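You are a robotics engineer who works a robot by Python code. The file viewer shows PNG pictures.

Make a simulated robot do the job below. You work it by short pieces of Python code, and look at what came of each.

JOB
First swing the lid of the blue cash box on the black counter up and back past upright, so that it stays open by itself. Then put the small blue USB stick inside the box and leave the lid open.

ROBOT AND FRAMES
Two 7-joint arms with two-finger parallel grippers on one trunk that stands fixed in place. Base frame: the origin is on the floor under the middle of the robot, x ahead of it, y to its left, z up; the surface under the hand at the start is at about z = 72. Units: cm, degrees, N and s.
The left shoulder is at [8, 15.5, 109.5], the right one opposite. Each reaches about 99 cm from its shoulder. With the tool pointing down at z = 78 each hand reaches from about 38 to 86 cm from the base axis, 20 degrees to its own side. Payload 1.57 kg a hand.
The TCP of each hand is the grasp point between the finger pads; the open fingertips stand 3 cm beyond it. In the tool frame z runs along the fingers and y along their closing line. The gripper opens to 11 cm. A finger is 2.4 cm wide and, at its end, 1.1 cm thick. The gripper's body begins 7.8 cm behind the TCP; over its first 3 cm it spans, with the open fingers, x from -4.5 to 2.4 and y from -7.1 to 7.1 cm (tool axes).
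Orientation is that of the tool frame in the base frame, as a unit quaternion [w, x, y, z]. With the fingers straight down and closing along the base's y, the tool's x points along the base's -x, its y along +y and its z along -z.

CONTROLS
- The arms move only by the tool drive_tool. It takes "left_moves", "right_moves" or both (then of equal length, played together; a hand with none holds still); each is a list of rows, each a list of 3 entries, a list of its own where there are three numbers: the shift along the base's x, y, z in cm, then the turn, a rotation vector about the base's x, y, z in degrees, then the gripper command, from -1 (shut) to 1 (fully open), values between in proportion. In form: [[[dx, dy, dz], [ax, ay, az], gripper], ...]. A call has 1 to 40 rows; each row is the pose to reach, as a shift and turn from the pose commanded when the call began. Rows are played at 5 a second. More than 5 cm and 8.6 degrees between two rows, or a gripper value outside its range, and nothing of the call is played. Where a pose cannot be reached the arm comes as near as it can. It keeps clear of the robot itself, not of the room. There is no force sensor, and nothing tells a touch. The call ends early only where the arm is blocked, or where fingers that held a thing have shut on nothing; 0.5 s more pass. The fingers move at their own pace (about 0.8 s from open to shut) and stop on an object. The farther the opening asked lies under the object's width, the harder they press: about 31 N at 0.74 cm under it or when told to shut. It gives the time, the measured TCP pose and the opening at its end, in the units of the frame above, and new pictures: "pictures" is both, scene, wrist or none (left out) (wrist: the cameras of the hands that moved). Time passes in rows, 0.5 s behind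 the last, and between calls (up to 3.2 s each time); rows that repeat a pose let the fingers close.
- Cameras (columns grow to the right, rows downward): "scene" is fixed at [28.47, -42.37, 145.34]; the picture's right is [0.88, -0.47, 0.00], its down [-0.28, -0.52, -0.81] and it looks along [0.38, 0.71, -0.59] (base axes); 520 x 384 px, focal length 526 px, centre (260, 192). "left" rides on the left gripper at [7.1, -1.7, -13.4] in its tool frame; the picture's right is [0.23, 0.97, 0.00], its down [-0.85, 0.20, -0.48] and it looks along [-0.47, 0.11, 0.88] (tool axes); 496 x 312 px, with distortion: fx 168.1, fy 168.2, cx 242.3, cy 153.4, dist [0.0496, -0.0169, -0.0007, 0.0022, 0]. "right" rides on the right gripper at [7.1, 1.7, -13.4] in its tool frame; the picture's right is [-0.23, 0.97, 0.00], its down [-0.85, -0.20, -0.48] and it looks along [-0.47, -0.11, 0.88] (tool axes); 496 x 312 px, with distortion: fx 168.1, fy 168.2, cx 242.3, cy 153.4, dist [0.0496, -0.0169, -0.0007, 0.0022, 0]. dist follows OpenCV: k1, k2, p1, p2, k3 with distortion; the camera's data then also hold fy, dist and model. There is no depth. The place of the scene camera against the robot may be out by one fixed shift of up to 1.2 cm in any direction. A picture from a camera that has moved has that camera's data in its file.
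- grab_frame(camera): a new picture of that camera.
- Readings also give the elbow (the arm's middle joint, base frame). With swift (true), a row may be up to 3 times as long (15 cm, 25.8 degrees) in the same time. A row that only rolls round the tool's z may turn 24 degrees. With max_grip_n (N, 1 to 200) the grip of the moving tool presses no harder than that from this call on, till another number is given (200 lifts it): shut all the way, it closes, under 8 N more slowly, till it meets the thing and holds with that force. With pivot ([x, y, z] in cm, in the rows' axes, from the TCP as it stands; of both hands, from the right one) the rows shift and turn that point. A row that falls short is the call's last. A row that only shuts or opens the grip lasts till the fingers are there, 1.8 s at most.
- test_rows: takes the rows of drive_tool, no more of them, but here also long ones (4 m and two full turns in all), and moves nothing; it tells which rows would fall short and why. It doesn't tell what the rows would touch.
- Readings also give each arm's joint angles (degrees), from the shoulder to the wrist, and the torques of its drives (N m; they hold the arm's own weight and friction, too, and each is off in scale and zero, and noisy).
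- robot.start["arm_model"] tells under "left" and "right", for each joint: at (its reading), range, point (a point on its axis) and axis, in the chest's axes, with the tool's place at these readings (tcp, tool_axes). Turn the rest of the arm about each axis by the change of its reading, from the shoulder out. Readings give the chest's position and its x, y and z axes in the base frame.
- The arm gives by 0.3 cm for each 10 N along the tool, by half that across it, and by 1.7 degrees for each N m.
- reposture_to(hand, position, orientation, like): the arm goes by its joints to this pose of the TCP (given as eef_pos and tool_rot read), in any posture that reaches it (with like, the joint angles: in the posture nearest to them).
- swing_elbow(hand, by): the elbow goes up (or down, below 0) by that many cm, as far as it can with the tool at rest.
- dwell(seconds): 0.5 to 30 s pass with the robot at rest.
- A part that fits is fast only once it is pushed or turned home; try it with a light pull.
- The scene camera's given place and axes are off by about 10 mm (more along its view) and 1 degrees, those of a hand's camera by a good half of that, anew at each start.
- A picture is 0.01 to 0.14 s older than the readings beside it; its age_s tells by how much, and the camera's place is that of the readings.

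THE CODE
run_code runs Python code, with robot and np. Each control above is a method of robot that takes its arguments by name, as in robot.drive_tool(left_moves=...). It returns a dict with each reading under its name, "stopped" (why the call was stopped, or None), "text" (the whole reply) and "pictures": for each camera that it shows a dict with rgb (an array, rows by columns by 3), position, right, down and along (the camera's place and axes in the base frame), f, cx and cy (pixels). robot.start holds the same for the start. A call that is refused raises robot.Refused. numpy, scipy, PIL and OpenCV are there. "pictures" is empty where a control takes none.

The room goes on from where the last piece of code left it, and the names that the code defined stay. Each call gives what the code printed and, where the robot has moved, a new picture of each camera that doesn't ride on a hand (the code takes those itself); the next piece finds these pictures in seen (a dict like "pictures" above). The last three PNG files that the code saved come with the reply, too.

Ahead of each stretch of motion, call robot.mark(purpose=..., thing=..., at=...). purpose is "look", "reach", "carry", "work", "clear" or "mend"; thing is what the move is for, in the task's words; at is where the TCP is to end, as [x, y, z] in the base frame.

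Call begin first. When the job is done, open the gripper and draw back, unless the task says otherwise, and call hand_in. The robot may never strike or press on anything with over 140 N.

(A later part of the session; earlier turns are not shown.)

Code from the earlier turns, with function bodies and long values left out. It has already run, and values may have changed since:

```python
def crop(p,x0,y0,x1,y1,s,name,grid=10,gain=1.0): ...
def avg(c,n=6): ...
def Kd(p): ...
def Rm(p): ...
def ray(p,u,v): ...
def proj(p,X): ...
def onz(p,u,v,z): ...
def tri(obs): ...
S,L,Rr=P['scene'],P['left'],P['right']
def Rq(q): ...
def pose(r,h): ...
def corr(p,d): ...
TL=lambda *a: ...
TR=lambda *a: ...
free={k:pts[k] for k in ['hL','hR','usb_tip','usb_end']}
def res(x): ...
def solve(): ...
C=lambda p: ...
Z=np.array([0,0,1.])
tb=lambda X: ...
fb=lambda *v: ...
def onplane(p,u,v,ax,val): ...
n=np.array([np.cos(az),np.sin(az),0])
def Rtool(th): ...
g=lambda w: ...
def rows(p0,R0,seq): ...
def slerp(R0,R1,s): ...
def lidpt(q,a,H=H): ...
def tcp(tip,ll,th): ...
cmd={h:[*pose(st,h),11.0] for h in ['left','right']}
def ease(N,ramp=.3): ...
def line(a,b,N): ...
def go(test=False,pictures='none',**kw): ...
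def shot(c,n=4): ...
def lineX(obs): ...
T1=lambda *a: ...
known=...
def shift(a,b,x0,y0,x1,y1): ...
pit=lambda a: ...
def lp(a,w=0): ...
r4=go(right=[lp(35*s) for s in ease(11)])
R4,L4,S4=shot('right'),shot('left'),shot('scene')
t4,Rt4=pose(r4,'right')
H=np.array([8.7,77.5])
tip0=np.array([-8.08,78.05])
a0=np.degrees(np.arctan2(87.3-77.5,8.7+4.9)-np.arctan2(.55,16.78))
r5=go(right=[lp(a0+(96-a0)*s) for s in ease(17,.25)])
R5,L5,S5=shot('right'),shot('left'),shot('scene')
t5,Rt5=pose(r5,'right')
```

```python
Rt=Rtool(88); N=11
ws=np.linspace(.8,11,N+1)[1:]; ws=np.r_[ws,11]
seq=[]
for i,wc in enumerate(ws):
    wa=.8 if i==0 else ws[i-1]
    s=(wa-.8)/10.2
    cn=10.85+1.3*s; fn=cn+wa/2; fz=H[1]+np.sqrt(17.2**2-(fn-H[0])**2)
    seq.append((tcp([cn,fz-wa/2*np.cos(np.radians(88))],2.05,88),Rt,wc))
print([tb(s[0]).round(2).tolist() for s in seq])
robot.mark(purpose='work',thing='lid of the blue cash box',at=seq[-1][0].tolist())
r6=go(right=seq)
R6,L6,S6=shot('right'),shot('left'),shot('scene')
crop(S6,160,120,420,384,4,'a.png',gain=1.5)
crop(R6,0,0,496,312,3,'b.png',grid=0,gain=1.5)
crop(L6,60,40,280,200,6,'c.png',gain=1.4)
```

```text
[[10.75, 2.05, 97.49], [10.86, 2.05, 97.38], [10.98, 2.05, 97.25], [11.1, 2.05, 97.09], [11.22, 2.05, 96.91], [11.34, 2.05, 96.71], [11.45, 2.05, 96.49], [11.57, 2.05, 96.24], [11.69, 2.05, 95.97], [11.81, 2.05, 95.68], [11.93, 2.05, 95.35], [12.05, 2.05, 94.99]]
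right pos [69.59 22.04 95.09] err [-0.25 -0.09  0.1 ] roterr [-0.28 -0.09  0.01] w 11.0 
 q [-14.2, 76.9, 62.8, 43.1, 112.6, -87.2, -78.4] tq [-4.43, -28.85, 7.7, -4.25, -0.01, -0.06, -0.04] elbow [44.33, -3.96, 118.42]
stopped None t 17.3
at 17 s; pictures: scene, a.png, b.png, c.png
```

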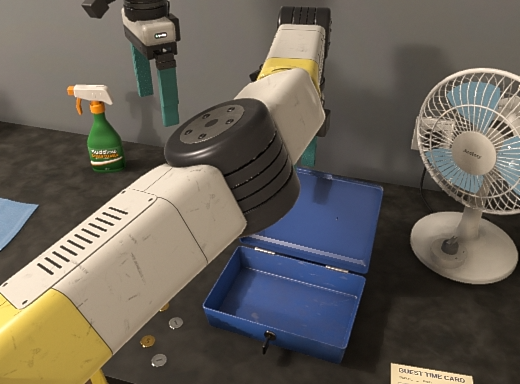

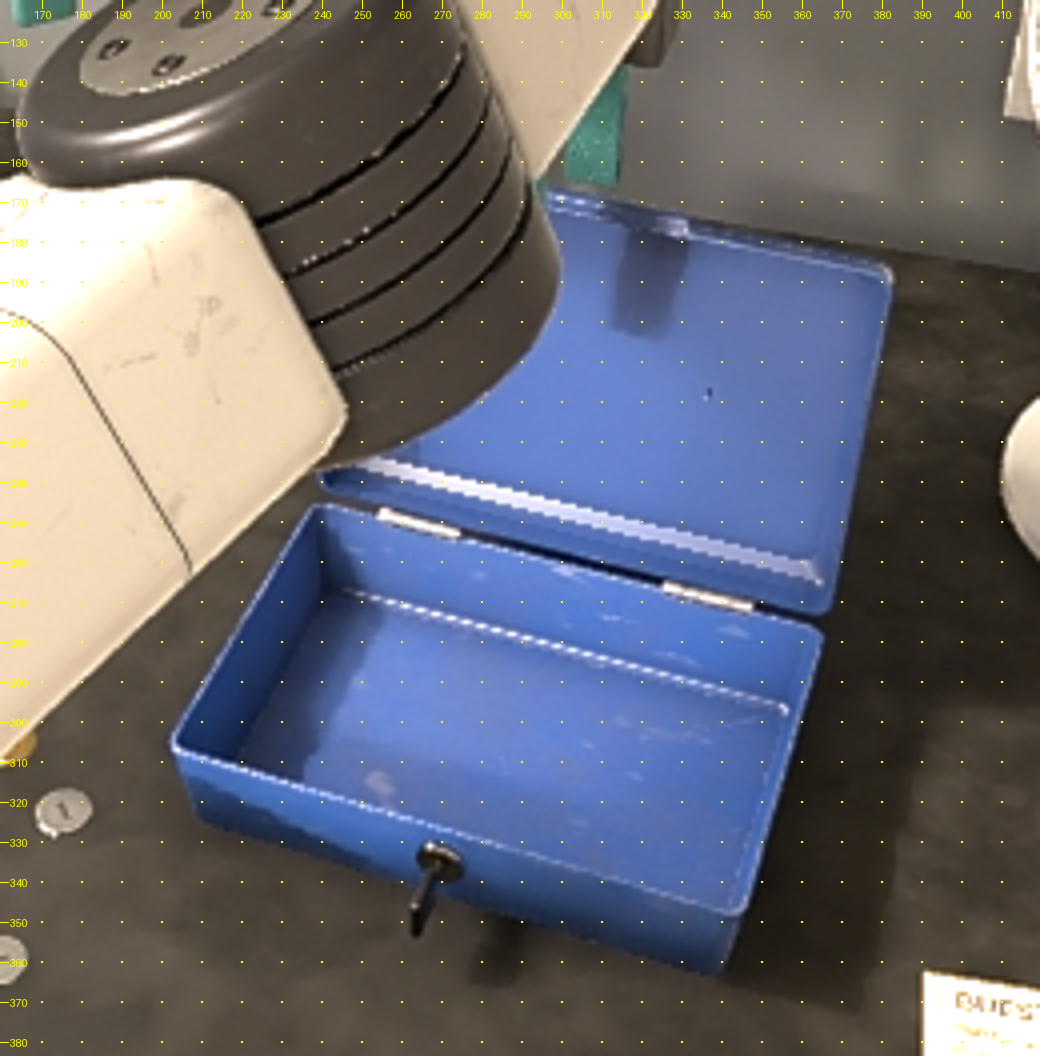

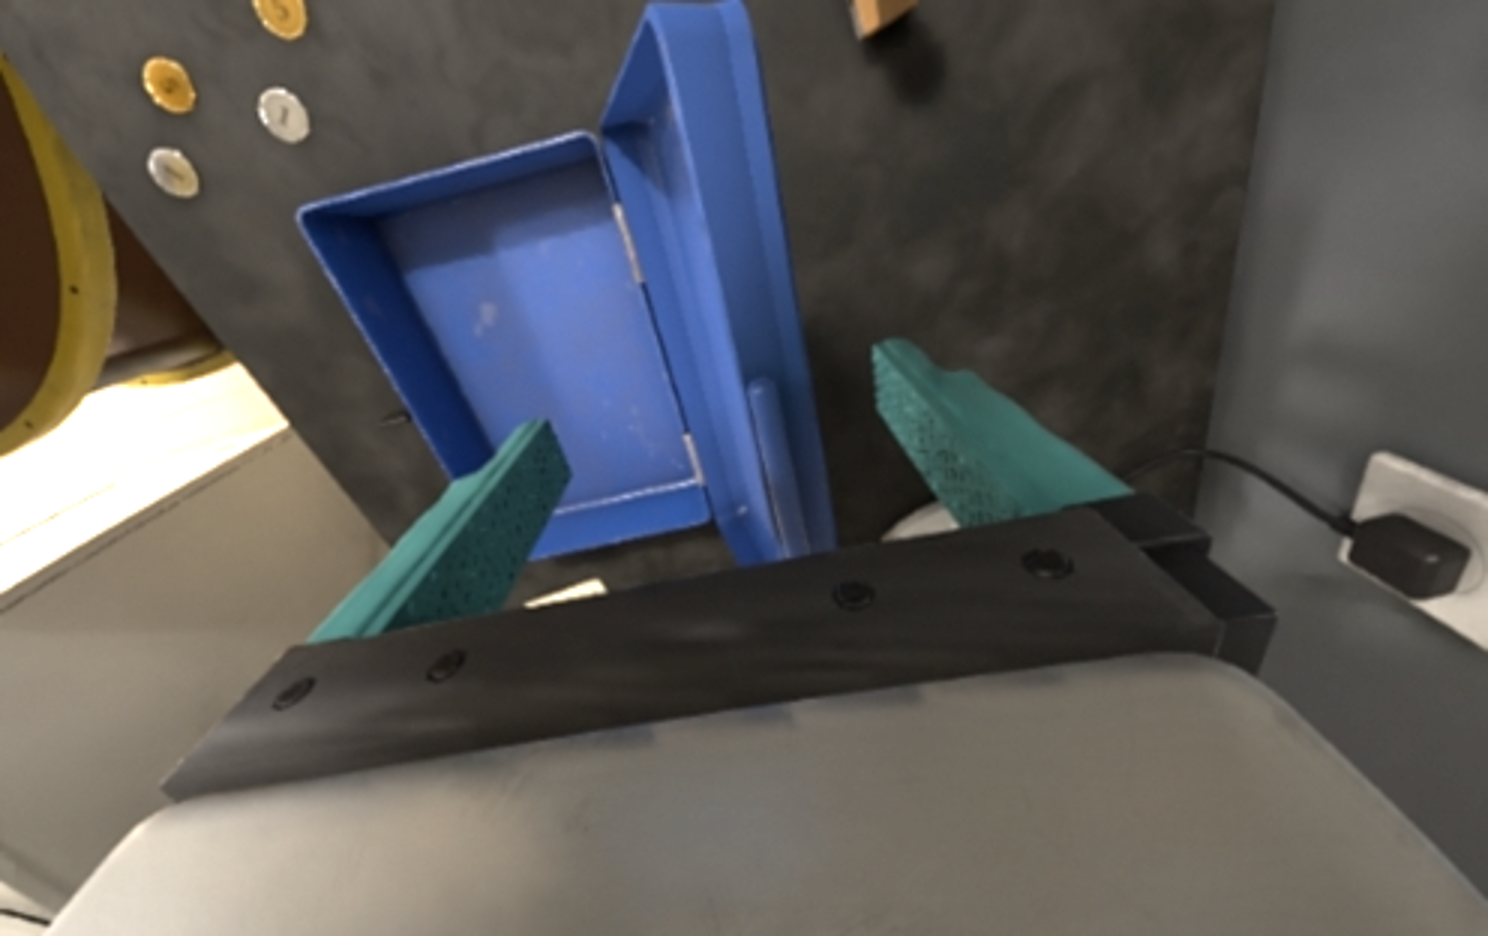

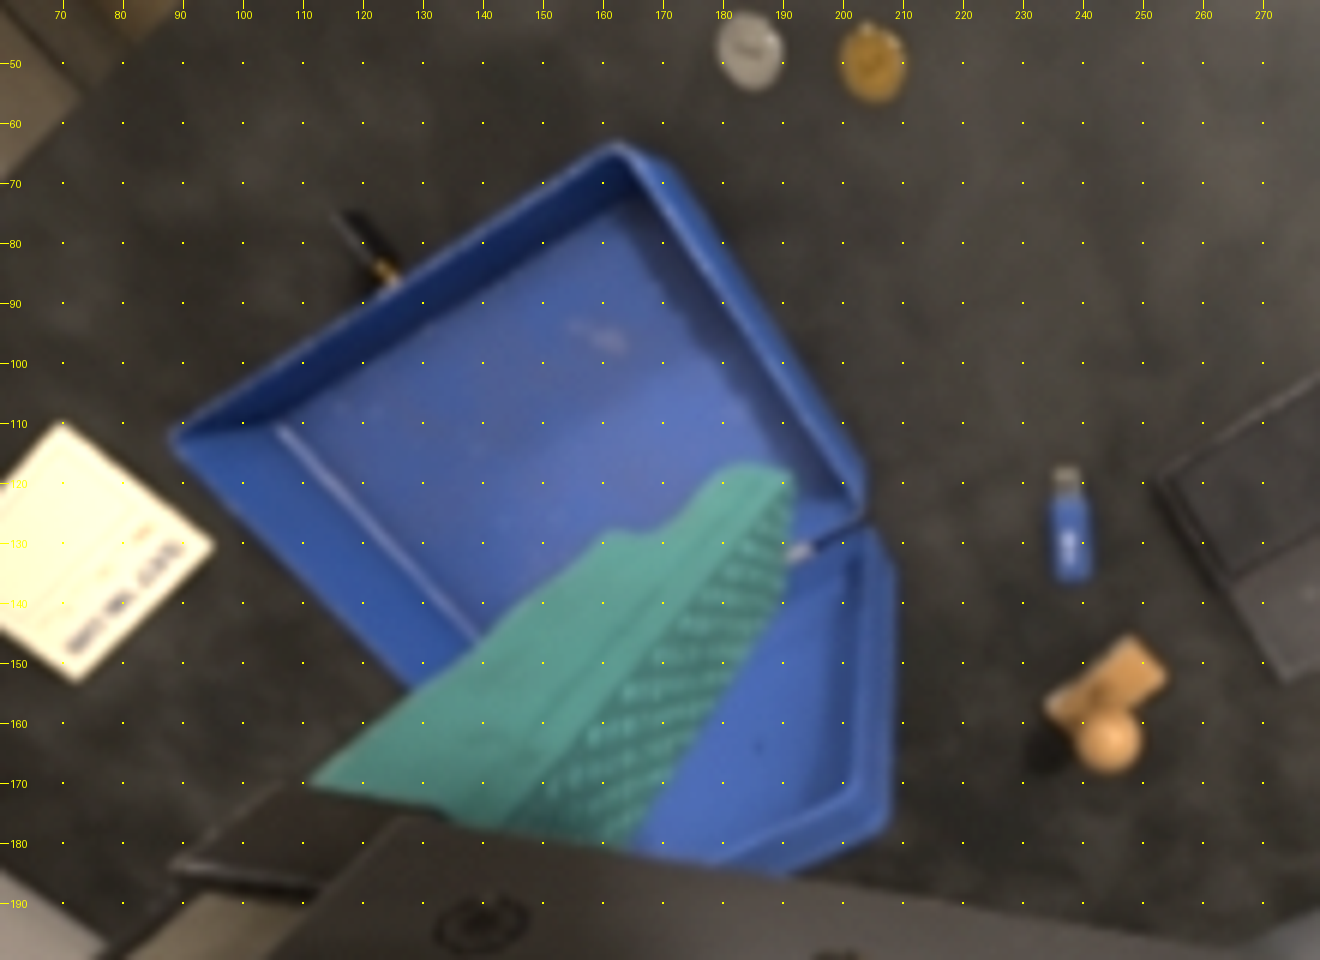

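```python
def bez(Ps,N,ramp=.3):
    Ps=np.array(Ps,float); t=np.linspace(0,1,400)[:,None]
    from math import comb
    k=len(Ps)-1; X=sum(comb(k,i)*t**i*(1-t)**(k-i)*Ps[i] for i in range(k+1))
    d=np.r_[0,np.cumsum(np.linalg.norm(np.diff(X,axis=0),axis=1))]; s=ease(N,ramp)
    return np.array([np.interp(s*d[-1],d,X[:,j]) for j in range(3)]).T,s
p=cmd['right'][0]; end=np.array([52,-20,106.])
X,s=bez([p,p+8*Z,p+12*Z-2*n,end],18)
seq=[(x,Rtool(88-3*si),11) for x,si in zip(X,s)]
print([tb(x).round(1).tolist() for x in X[:8]])
robot.mark(purpose='clear',thing='lid of the blue cash box',at=end.tolist())
r7=go(right=seq)
R7,L7,S7=shot('right'),shot('left'),shot('scene')
crop(S7,140,120,420,384,4,'a.png',gain=1.5)
crop(R7,0,0,496,312,3,'b.png',grid=0,gain=1.5)
crop(L7,170,95,290,195,10,'c.png',gain=1.4)
```

```text
[[12.0, 2.0, 95.4], [12.0, 2.0, 96.5], [11.8, 2.0, 98.4], [10.8, 1.6, 100.8], [8.4, 0.5, 102.9], [4.9, -1.1, 104.3], [1.3, -2.8, 105.0], [-2.4, -4.6, 105.5]]
right pos [ 51.93 -20.1  106.1 ] err [-0.07 -0.1   0.1 ] roterr [-0.36 -0.06 -0.15] w 11.0 
 q [65.6, 47.2, 94.1, 113.3, 123.9, -78.9, -84.9] tq [-2.2, -16.29, 8.7, -6.62, -0.13, 0.02, 0.01] elbow [23.48, -43.93, 132.11]
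stopped None t 21.9
at 22 s; pictures: scene, a.png, b.png, c.png
```

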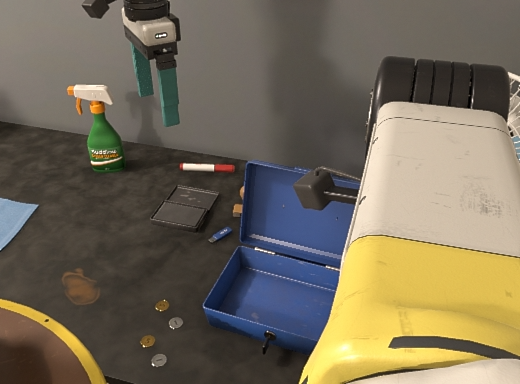

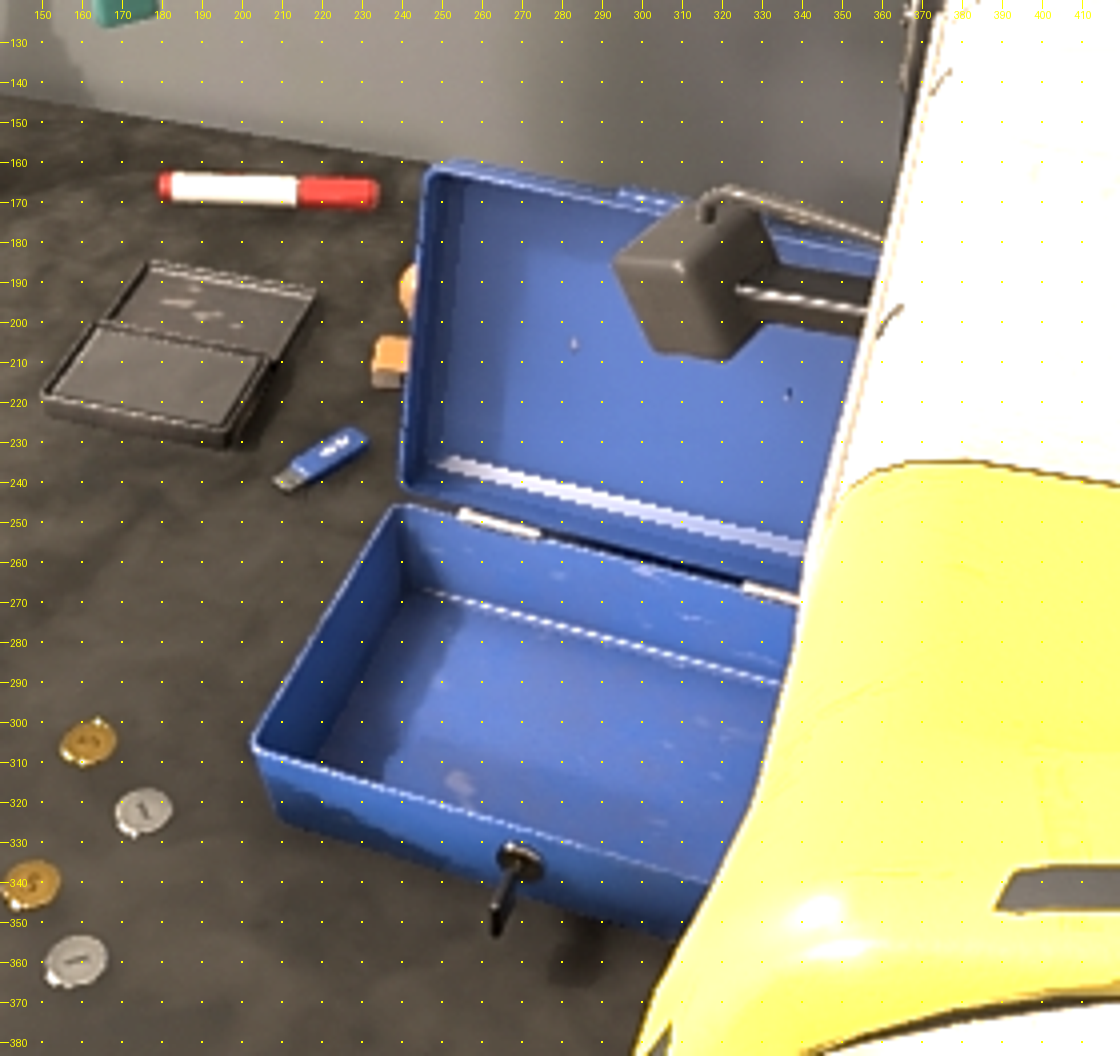

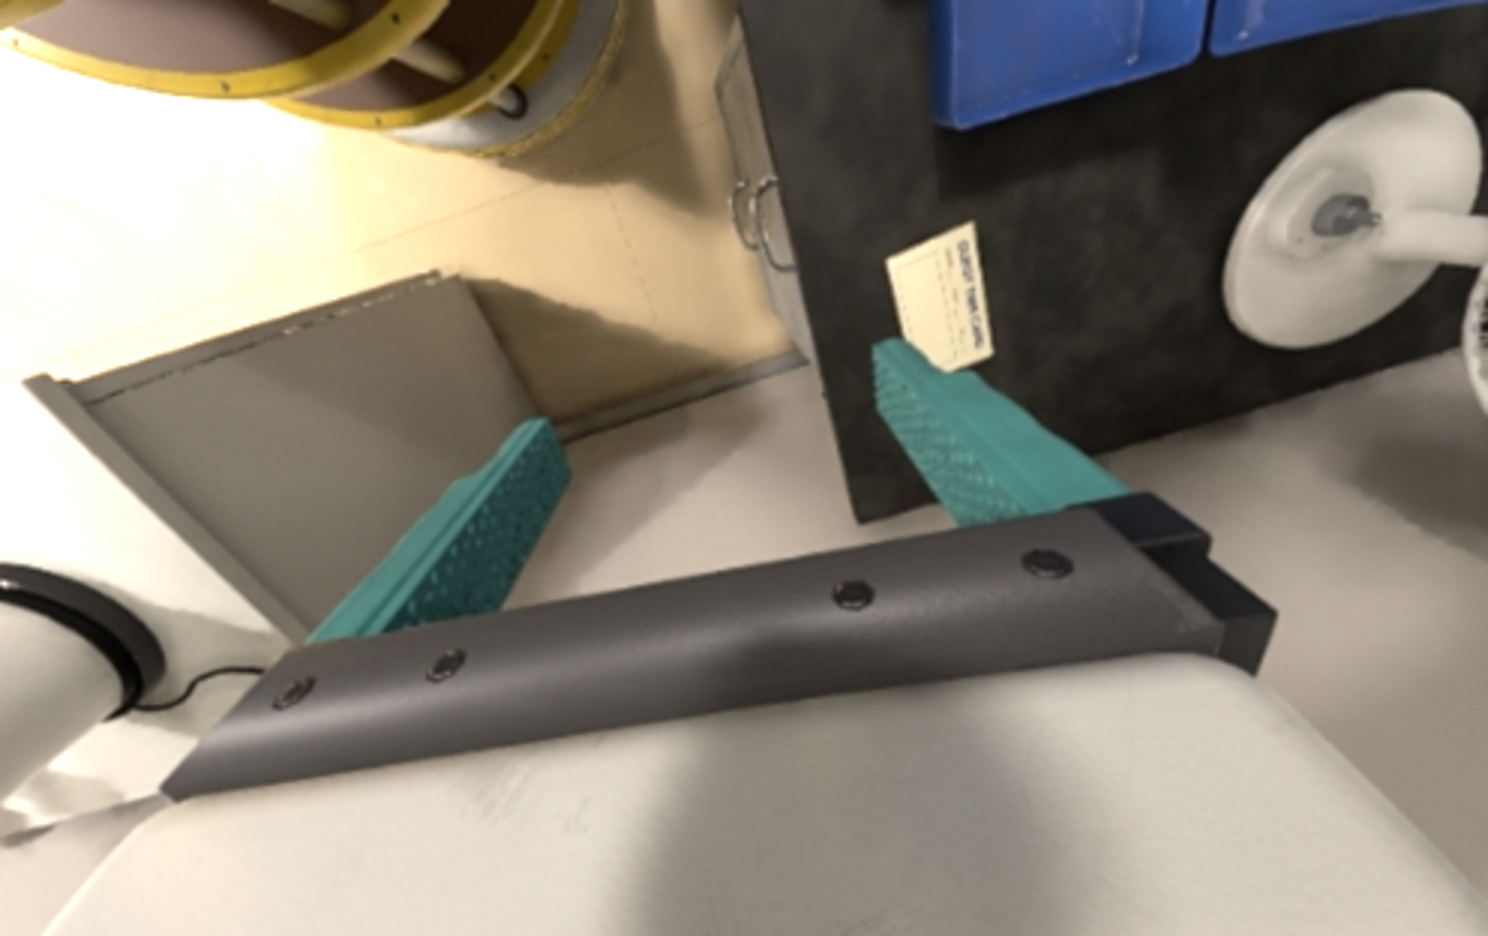

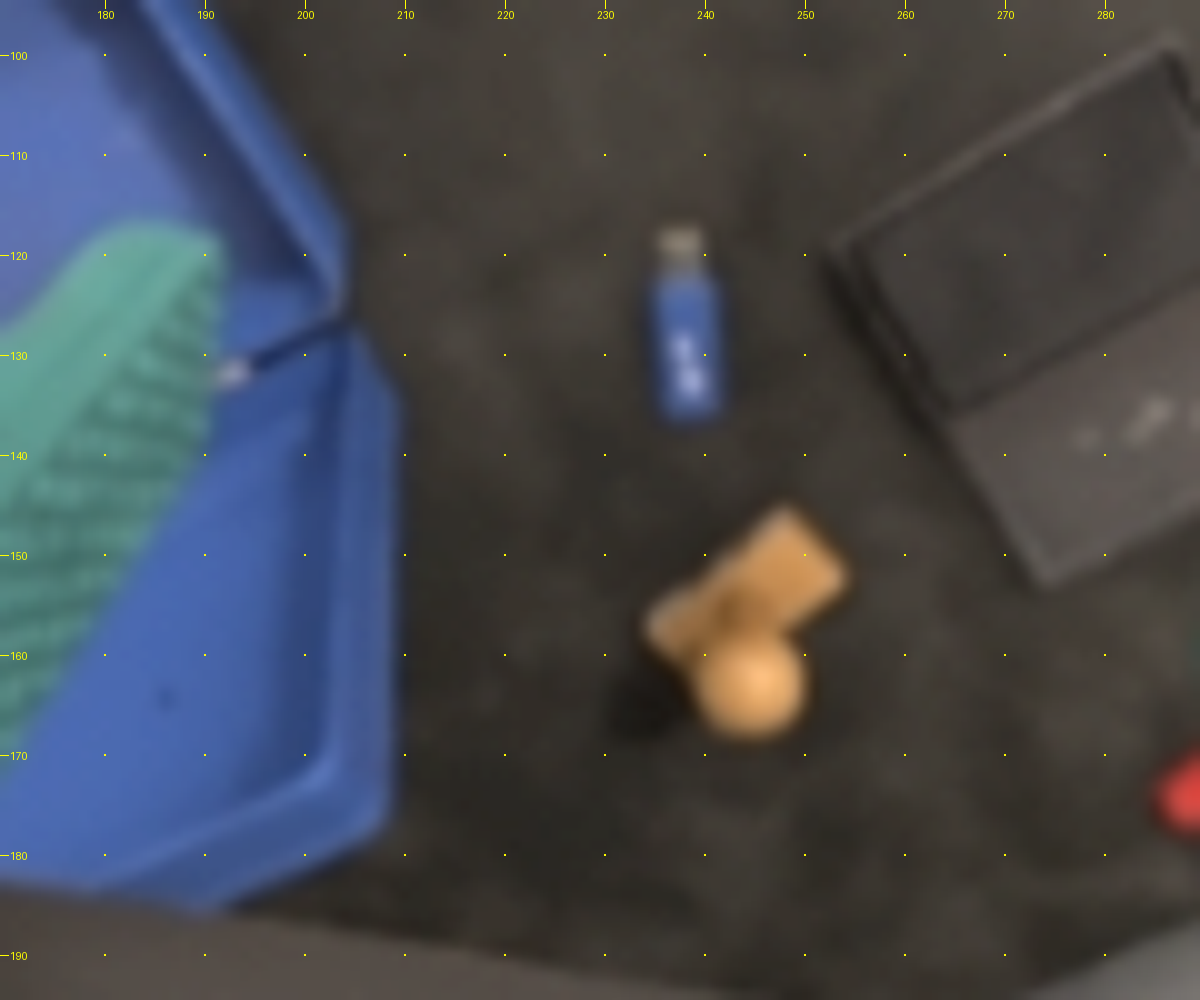

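```python
def Rdown(yaw,lean):
    a=np.radians(yaw); d=np.array([np.cos(a),np.sin(a),0]); y=np.array([-d[1],d[0],0]); t=np.radians(lean); z=np.sin(t)*d-np.cos(t)*Z
    return np.array([np.cross(y,z),y,z]).T
print('lid corner',tb(tri([(C(S7),246.5,161.5),(C(L7),202,172)])[0]))
LID=np.array([fb(q[0],ll,q[1]) for u in np.linspace(-8.3,8.2,18) for v in (77.3,78.6,80) for q in [lidpt([u,v],104,H)] for ll in np.linspace(-12,12.2,13)])
def clear(seq):
    out=[]
    for p,R,w in seq:
        Q=(LID-p)@R; d=[]
        for lo,hi in [([-4.5,-7.1,-18],[2.6,7.1,-7.8]),([-1.2,-w/2-1.7,-7.8],[1.2,w/2+1.7,3]),([2,-5,-18],[10.5,2,-11])]:
            d.append(np.linalg.norm(np.maximum(0,np.maximum(np.array(lo)-Q,Q-np.array(hi))),axis=1).min())
        out.append(round(float(min(d)),1))
    return out
Rg=Rdown(16.3,20); tipg=np.array([60.7,36.95,72.85])
pre=(tipg-7*Rg[:,2],Rg,4.4); grasp=(tipg-3*Rg[:,2],Rg,4.4)
seq=line(cmd['left'],pre,13); print(clear(seq+[grasp]))
go(test=True,left=[pre,grasp,(fb(4,17,85),Rg,0),(fb(-2,3,76),Rg,0)])
robot.mark(purpose='reach',thing='small blue USB stick',at=grasp[0].tolist())
r8=go(left=seq)
L8,S8=shot('left'),shot('scene')
crop(S8,160,170,280,270,10,'a.png',gain=1.3)
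crop(L8,0,0,496,312,3,'b.png',grid=0,gain=1.3)
crop(L8,185,85,305,185,10,'c.png',gain=1.4)
```

```text
lid corner [12.9  12.26 93.72]
[16.3, 15.2, 13.3, 10.9, 8.7, 7.1, 5.6, 4.6, 3.4, 2.2, 1.4, 1.0, 0.9, 0.6]
TEST every row is in reach
left pos [58.26 36.09 79.52] err [-0.14 -0.19  0.09] roterr [-0.03  0.1  -0.3 ] w 4.52 
 q [18.2, 42.3, -8.1, 115.1, -7.6, -0.8, -0.9] tq [-1.64, -30.39, 0.64, -2.29, -0.01, -0.79, -0.17] elbow [35.56, 29.09, 134.14]
stopped None t 25.7
at 26 s; pictures: scene, a.png, b.png, c.png
```

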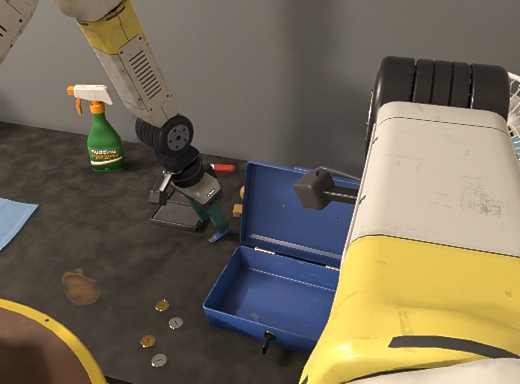

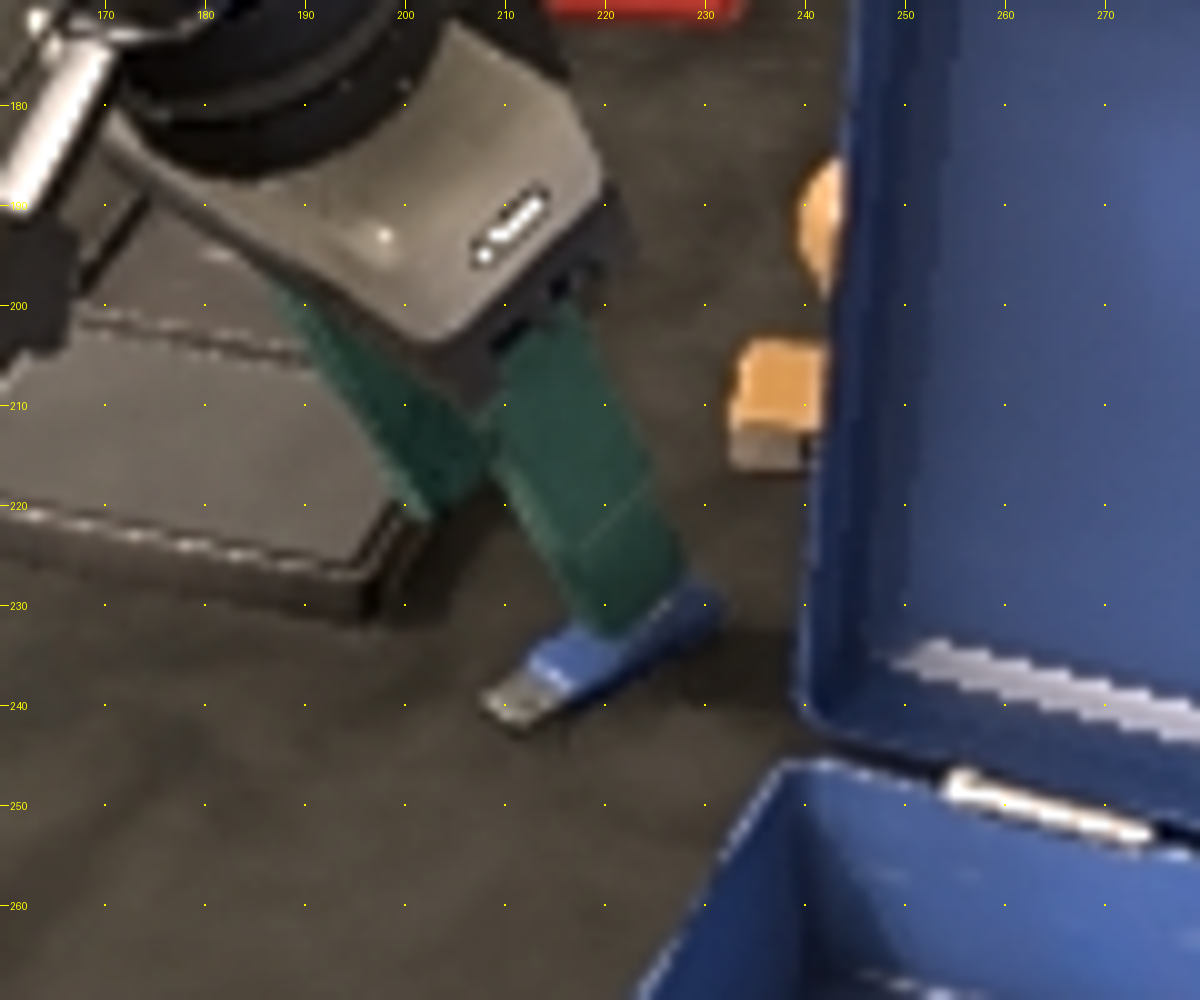

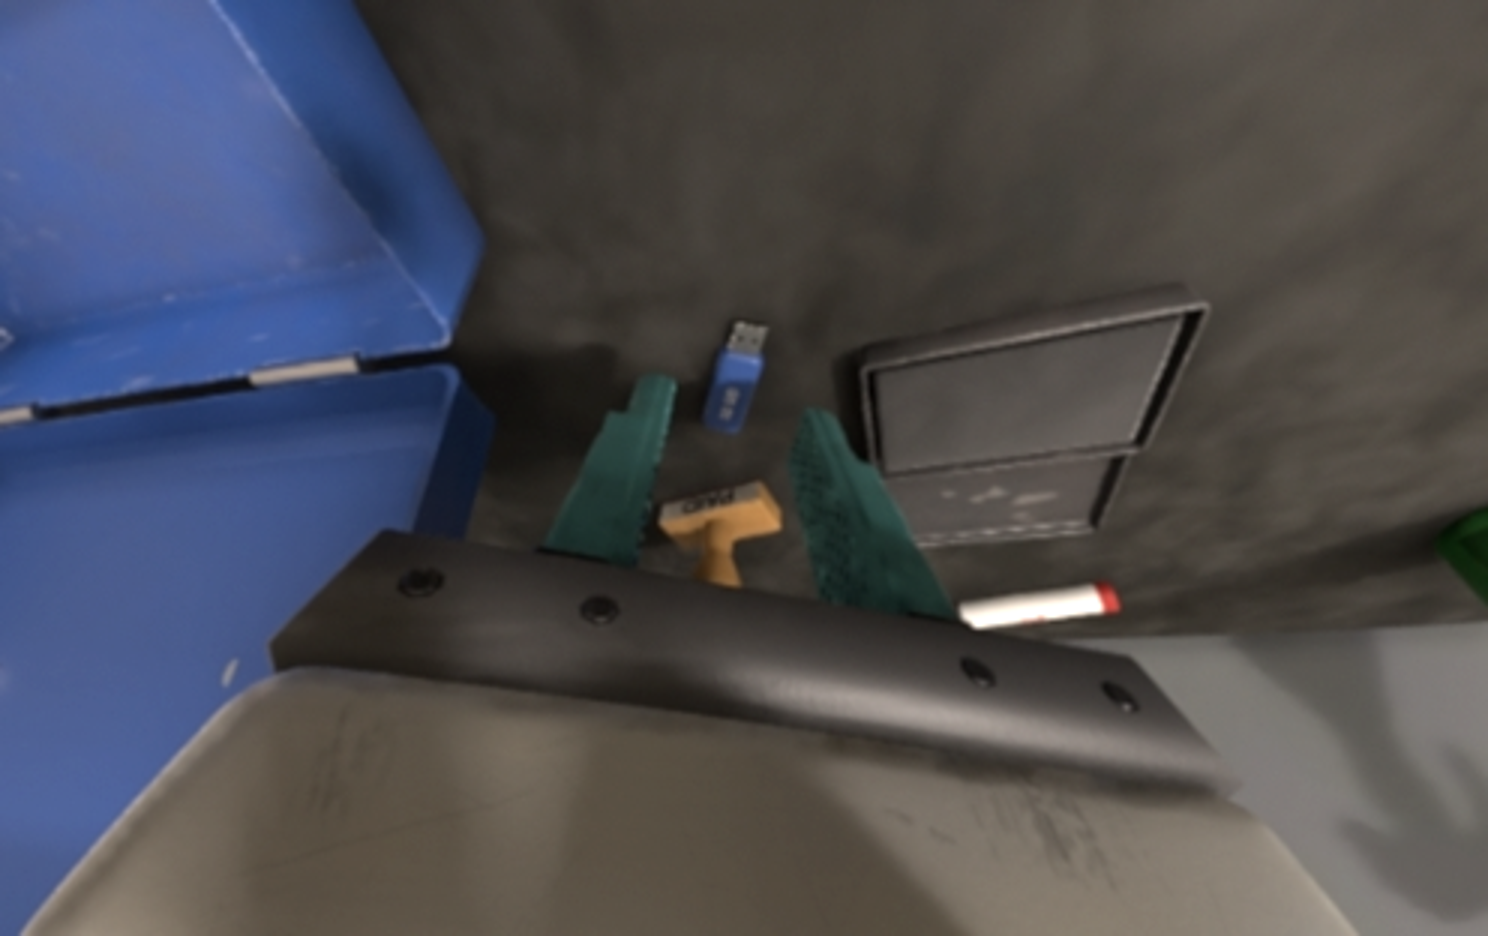

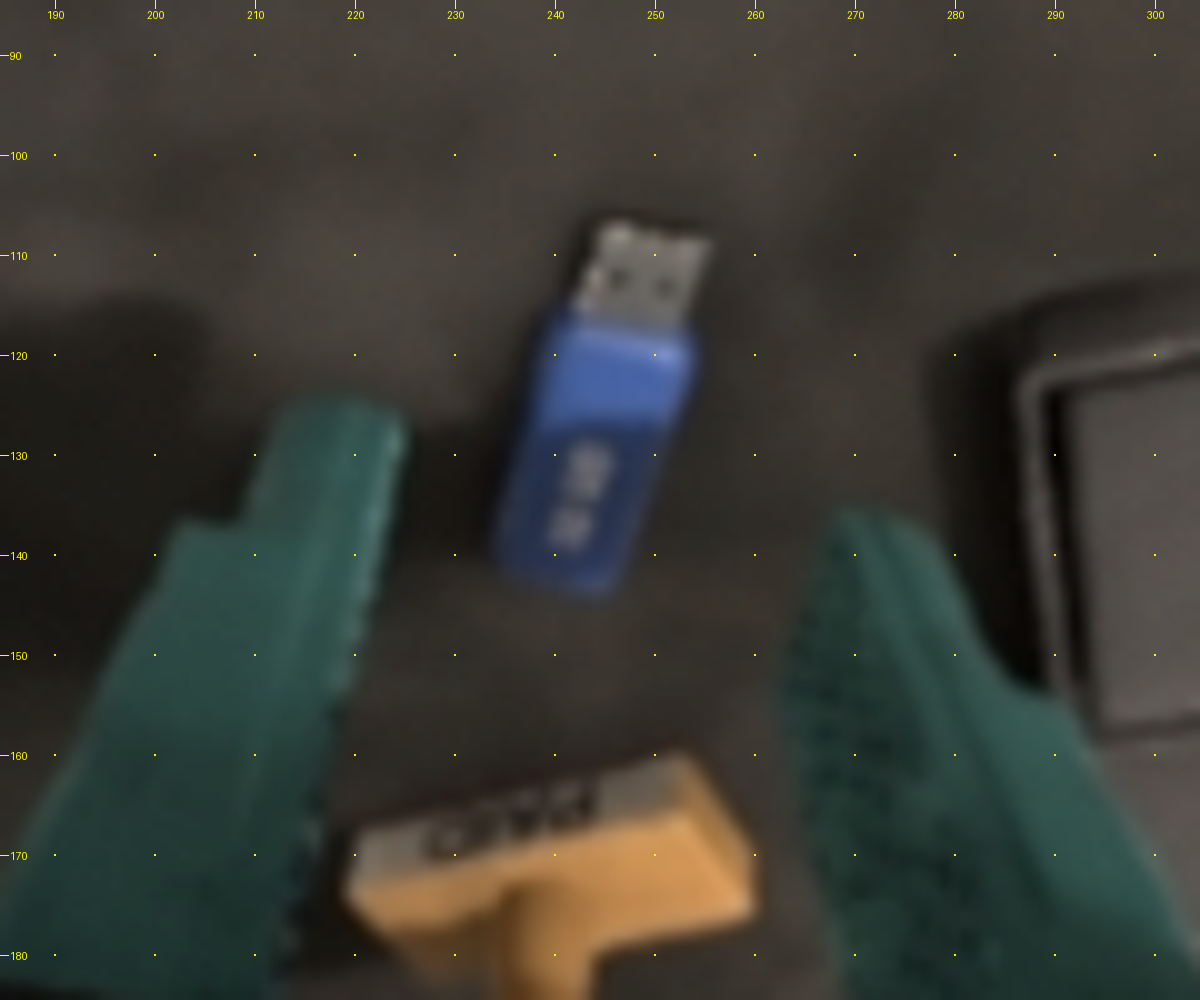

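```python
t8,Rt8=pose(r8,'left'); T8=lambda *a:t8+Rt8@np.array(a)
print(proj(C(S8),T8(1.2,2.26,3)),proj(C(L8),T8(1.2,2.26,3)),proj(C(L8),T8(1.2,-2.26,3)))
known+=[(S8,T8(1.2,2.26,3),202.6,222)]
free['usb_tip']=free['usb_tip']+[(L8,250.2,107.4)]; free['usb_end']=free['usb_end']+[(L8,239.7,143.3)]
free['hinge']=[(S8,254,248),(L8,119,121.3),(R6,205.3,68)]
xs,D=solve()
a,b=xs[25:28],xs[28:31]; d=(b-a)[:2]; print(np.degrees(np.arctan2(d[1],d[0])),np.linalg.norm(d))
print([onz(C(L8),u,v,73.0) for u,v in [(239.3,118),(254.2,121),(234,140),(246.3,143)]])
print('floor',tb(tri([(C(S7),254.3,315.5),(C(L6),160.5,96),(C(R6),162.3,104.5)])[0]))
```

```text
[[203.52 222.52]] [[267.52 134.24]] [[224.32 124.61]]
[[-1.44 -0.65  0.23  0.38 -0.34 -0.34]
 [-0.32 -0.    0.24 -0.16 -0.42 -0.2 ]
 [ 0.49  0.25  0.57 -0.19  0.03 -0.14]] zt 72.23117596811123 0.09516810456355662 rms 0.4691177004294842 max 1.7995378216262143
hL [58.56 16.8  80.25] [0.11 0.1  0.11]
hR [65.7   8.57 80.19] [0.13 0.12 0.19]
usb_tip [57.74 36.1  72.79] [0.12 0.12 0.22]
usb_end [63.21 37.68 73.01] [0.16 0.14 0.21]
stamp [69.15 41.1  78.22] [0.17 0.2  0.18]
hinge [62.57 25.16 77.61] [0.09 0.07 0.11]
16.142334786848345 5.698641588459335
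[array([59.53, 35.68, 73.  ]), array([58.97, 37.41, 73.  ]), array([63.1 , 36.75, 73.  ]), array([62.69, 38.44, 73.  ])]
floor [-3.08  4.7  72.52]
at 26 s; pictures: none, as the robot has not moved
```

```python
tipg=np.array([60.95,37.15,72.76]); grasp=(tipg-3*Rg[:,2],Rg,3.6)
seq=line(cmd['left'],grasp,5)+[(grasp[0],Rg,0)]
r9=go(left=seq,max_grip_n=15)
L9,S9=shot('left'),shot('scene')
crop(S9,160,170,280,270,10,'a.png',gain=1.5)
crop(L9,185,85,305,185,10,'c.png',gain=1.6)
```

```text
left pos [59.91 36.77 75.51] err [-0.06 -0.09 -0.07] roterr [-0.17 -0.03 -0.1 ] w 1.72 
 q [19.5, 48.5, -7.3, 110.1, -7.6, -2.1, -1.0] tq [-1.0, -32.02, 0.9, -2.56, -0.23, -0.33, -0.32] elbow [37.8, 30.17, 130.53]
stopped None t 28.2
at 28 s; pictures: scene, a.png, c.png
```

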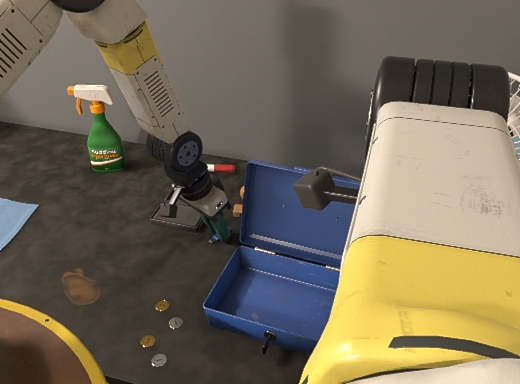

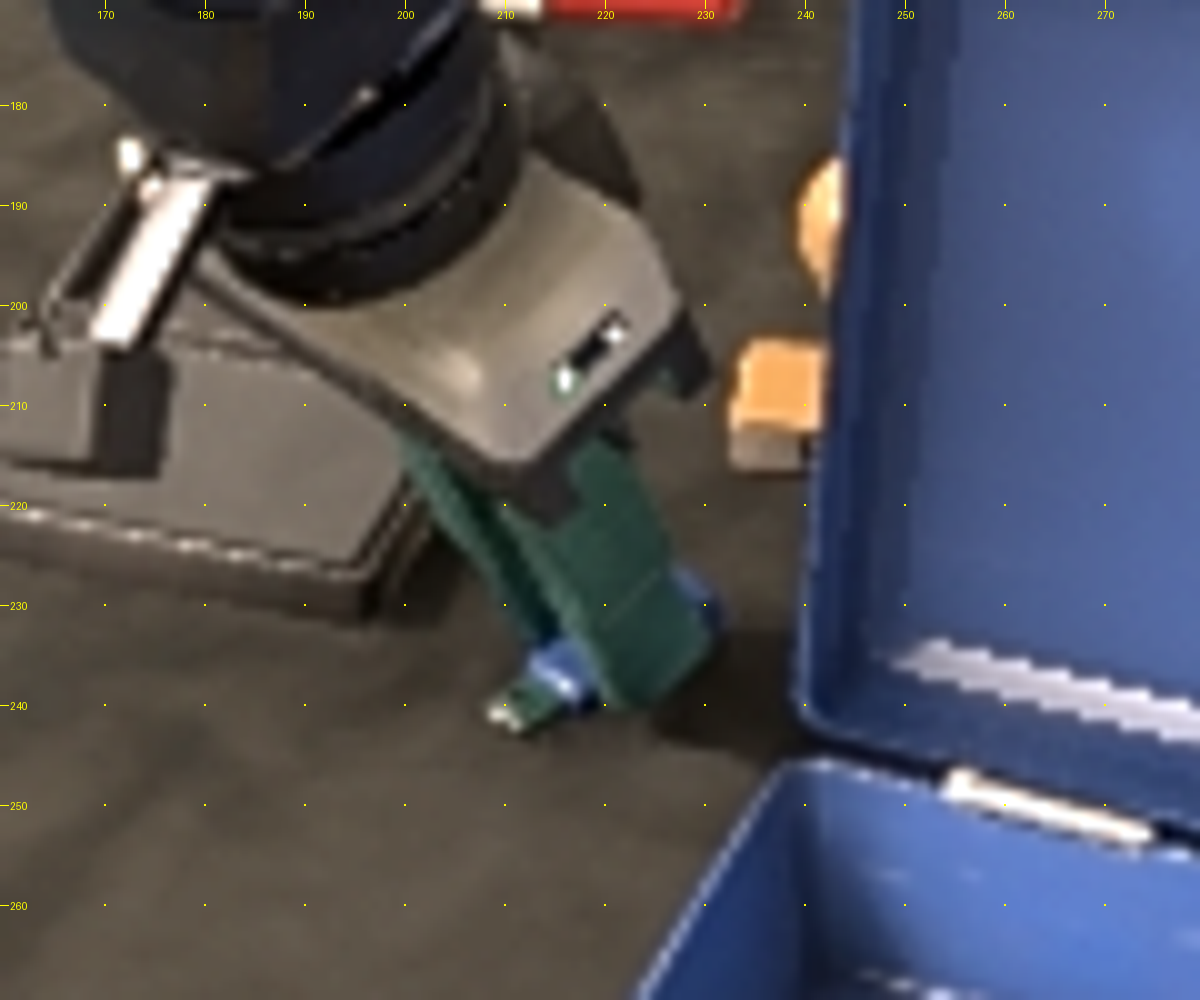

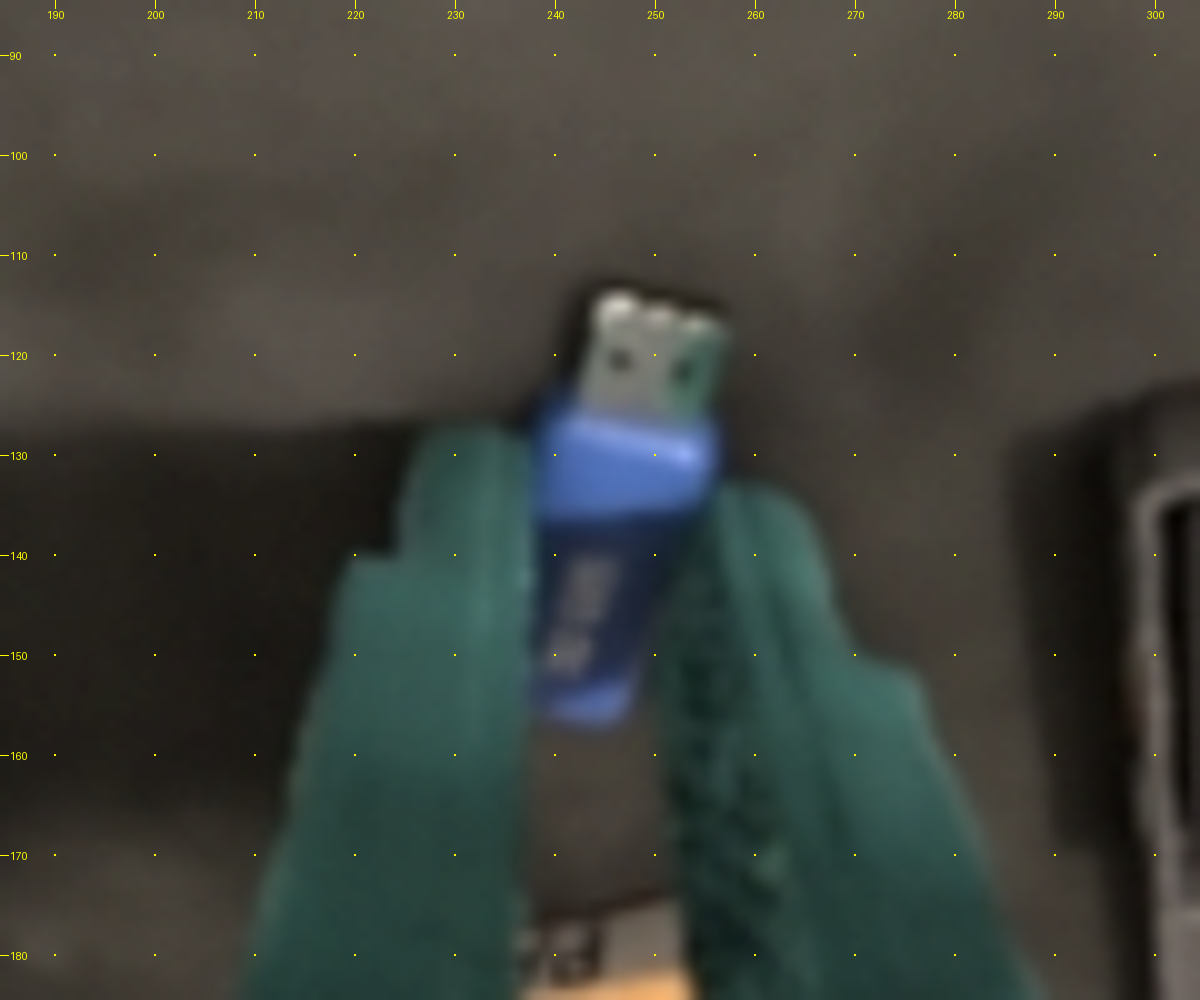

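```python
endtip=fb(0.3,2,73.15)
X,s=bez([tipg,fb(12.3,20.8,81),fb(3,23,85),fb(-1.5,3,89),endtip],22,.28)
seq=[]
for x,si in zip(X,s):
    u=np.clip((si-.2)/.65,0,1); u=u*u*(3-2*u); R=Rdown(16.3-18*u,20); seq.append((x-3*R[:,2],R,0))
print(tb(X).round(1).tolist()); print(clear([(p,R,1.8) for p,R,w in seq])); go(test=True,left=seq)
```

```text
[[15.0, 19.3, 72.9], [14.8, 19.4, 73.5], [14.5, 19.5, 74.3], [13.8, 19.8, 75.5], [12.9, 20.0, 77.0], [11.5, 20.0, 78.6], [9.8, 19.7, 80.2], [8.1, 18.9, 81.6], [6.4, 17.6, 82.7], [4.8, 16.0, 83.5], [3.5, 14.1, 83.9], [2.3, 12.0, 83.9], [1.4, 9.8, 83.5], [0.7, 7.7, 82.7], [0.2, 5.8, 81.4], [-0.0, 4.2, 79.6], [-0.0, 3.1, 77.8], [0.0, 2.5, 76.2], [0.1, 2.2, 74.9], [0.2, 2.1, 73.9], [0.3, 2.0, 73.3], [0.3, 2.0, 73.2]]
[0.6, 0.6, 0.7, 1.0, 1.4, 2.8, 4.5, 4.2, 4.5, 5.2, 5.4, 5.4, 6.1, 6.5, 6.6, 6.4, 6.1, 5.8, 5.4, 5.0, 4.8, 4.8]
TEST every row is in reach
at 28 s; pictures: scene
```

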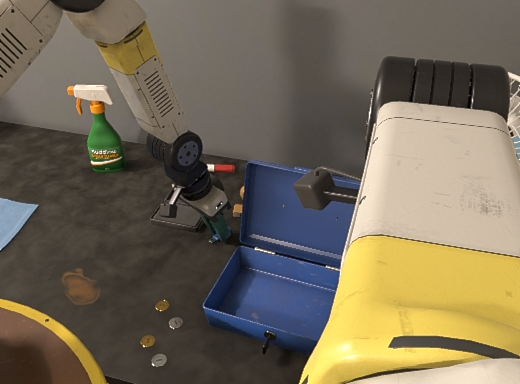

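```python
robot.mark(purpose='carry',thing='small blue USB stick',at=seq[-1][0].tolist())
r10=go(left=seq)
L10,S10=shot('left'),shot('scene')
crop(S10,190,220,340,360,7,'a.png',gain=1.5)
crop(L10,0,0,496,312,3,'b.png',grid=0,gain=1.3)
crop(L10,185,85,305,185,10,'c.png',gain=1.6)
```

```text
left pos [59.8  14.3  75.99] err [-0.14 -0.16  0.02] roterr [-0.08  0.19  0.17] w 1.72 
 q [-9.1, 50.0, -12.2, 118.8, -2.7, -8.1, 2.5] tq [-2.3, -30.61, 0.69, -1.85, -0.12, -0.49, -0.33] elbow [40.35, 14.83, 132.17]
stopped None t 33.0
at 33 s; pictures: scene, a.png, b.png, c.png
```

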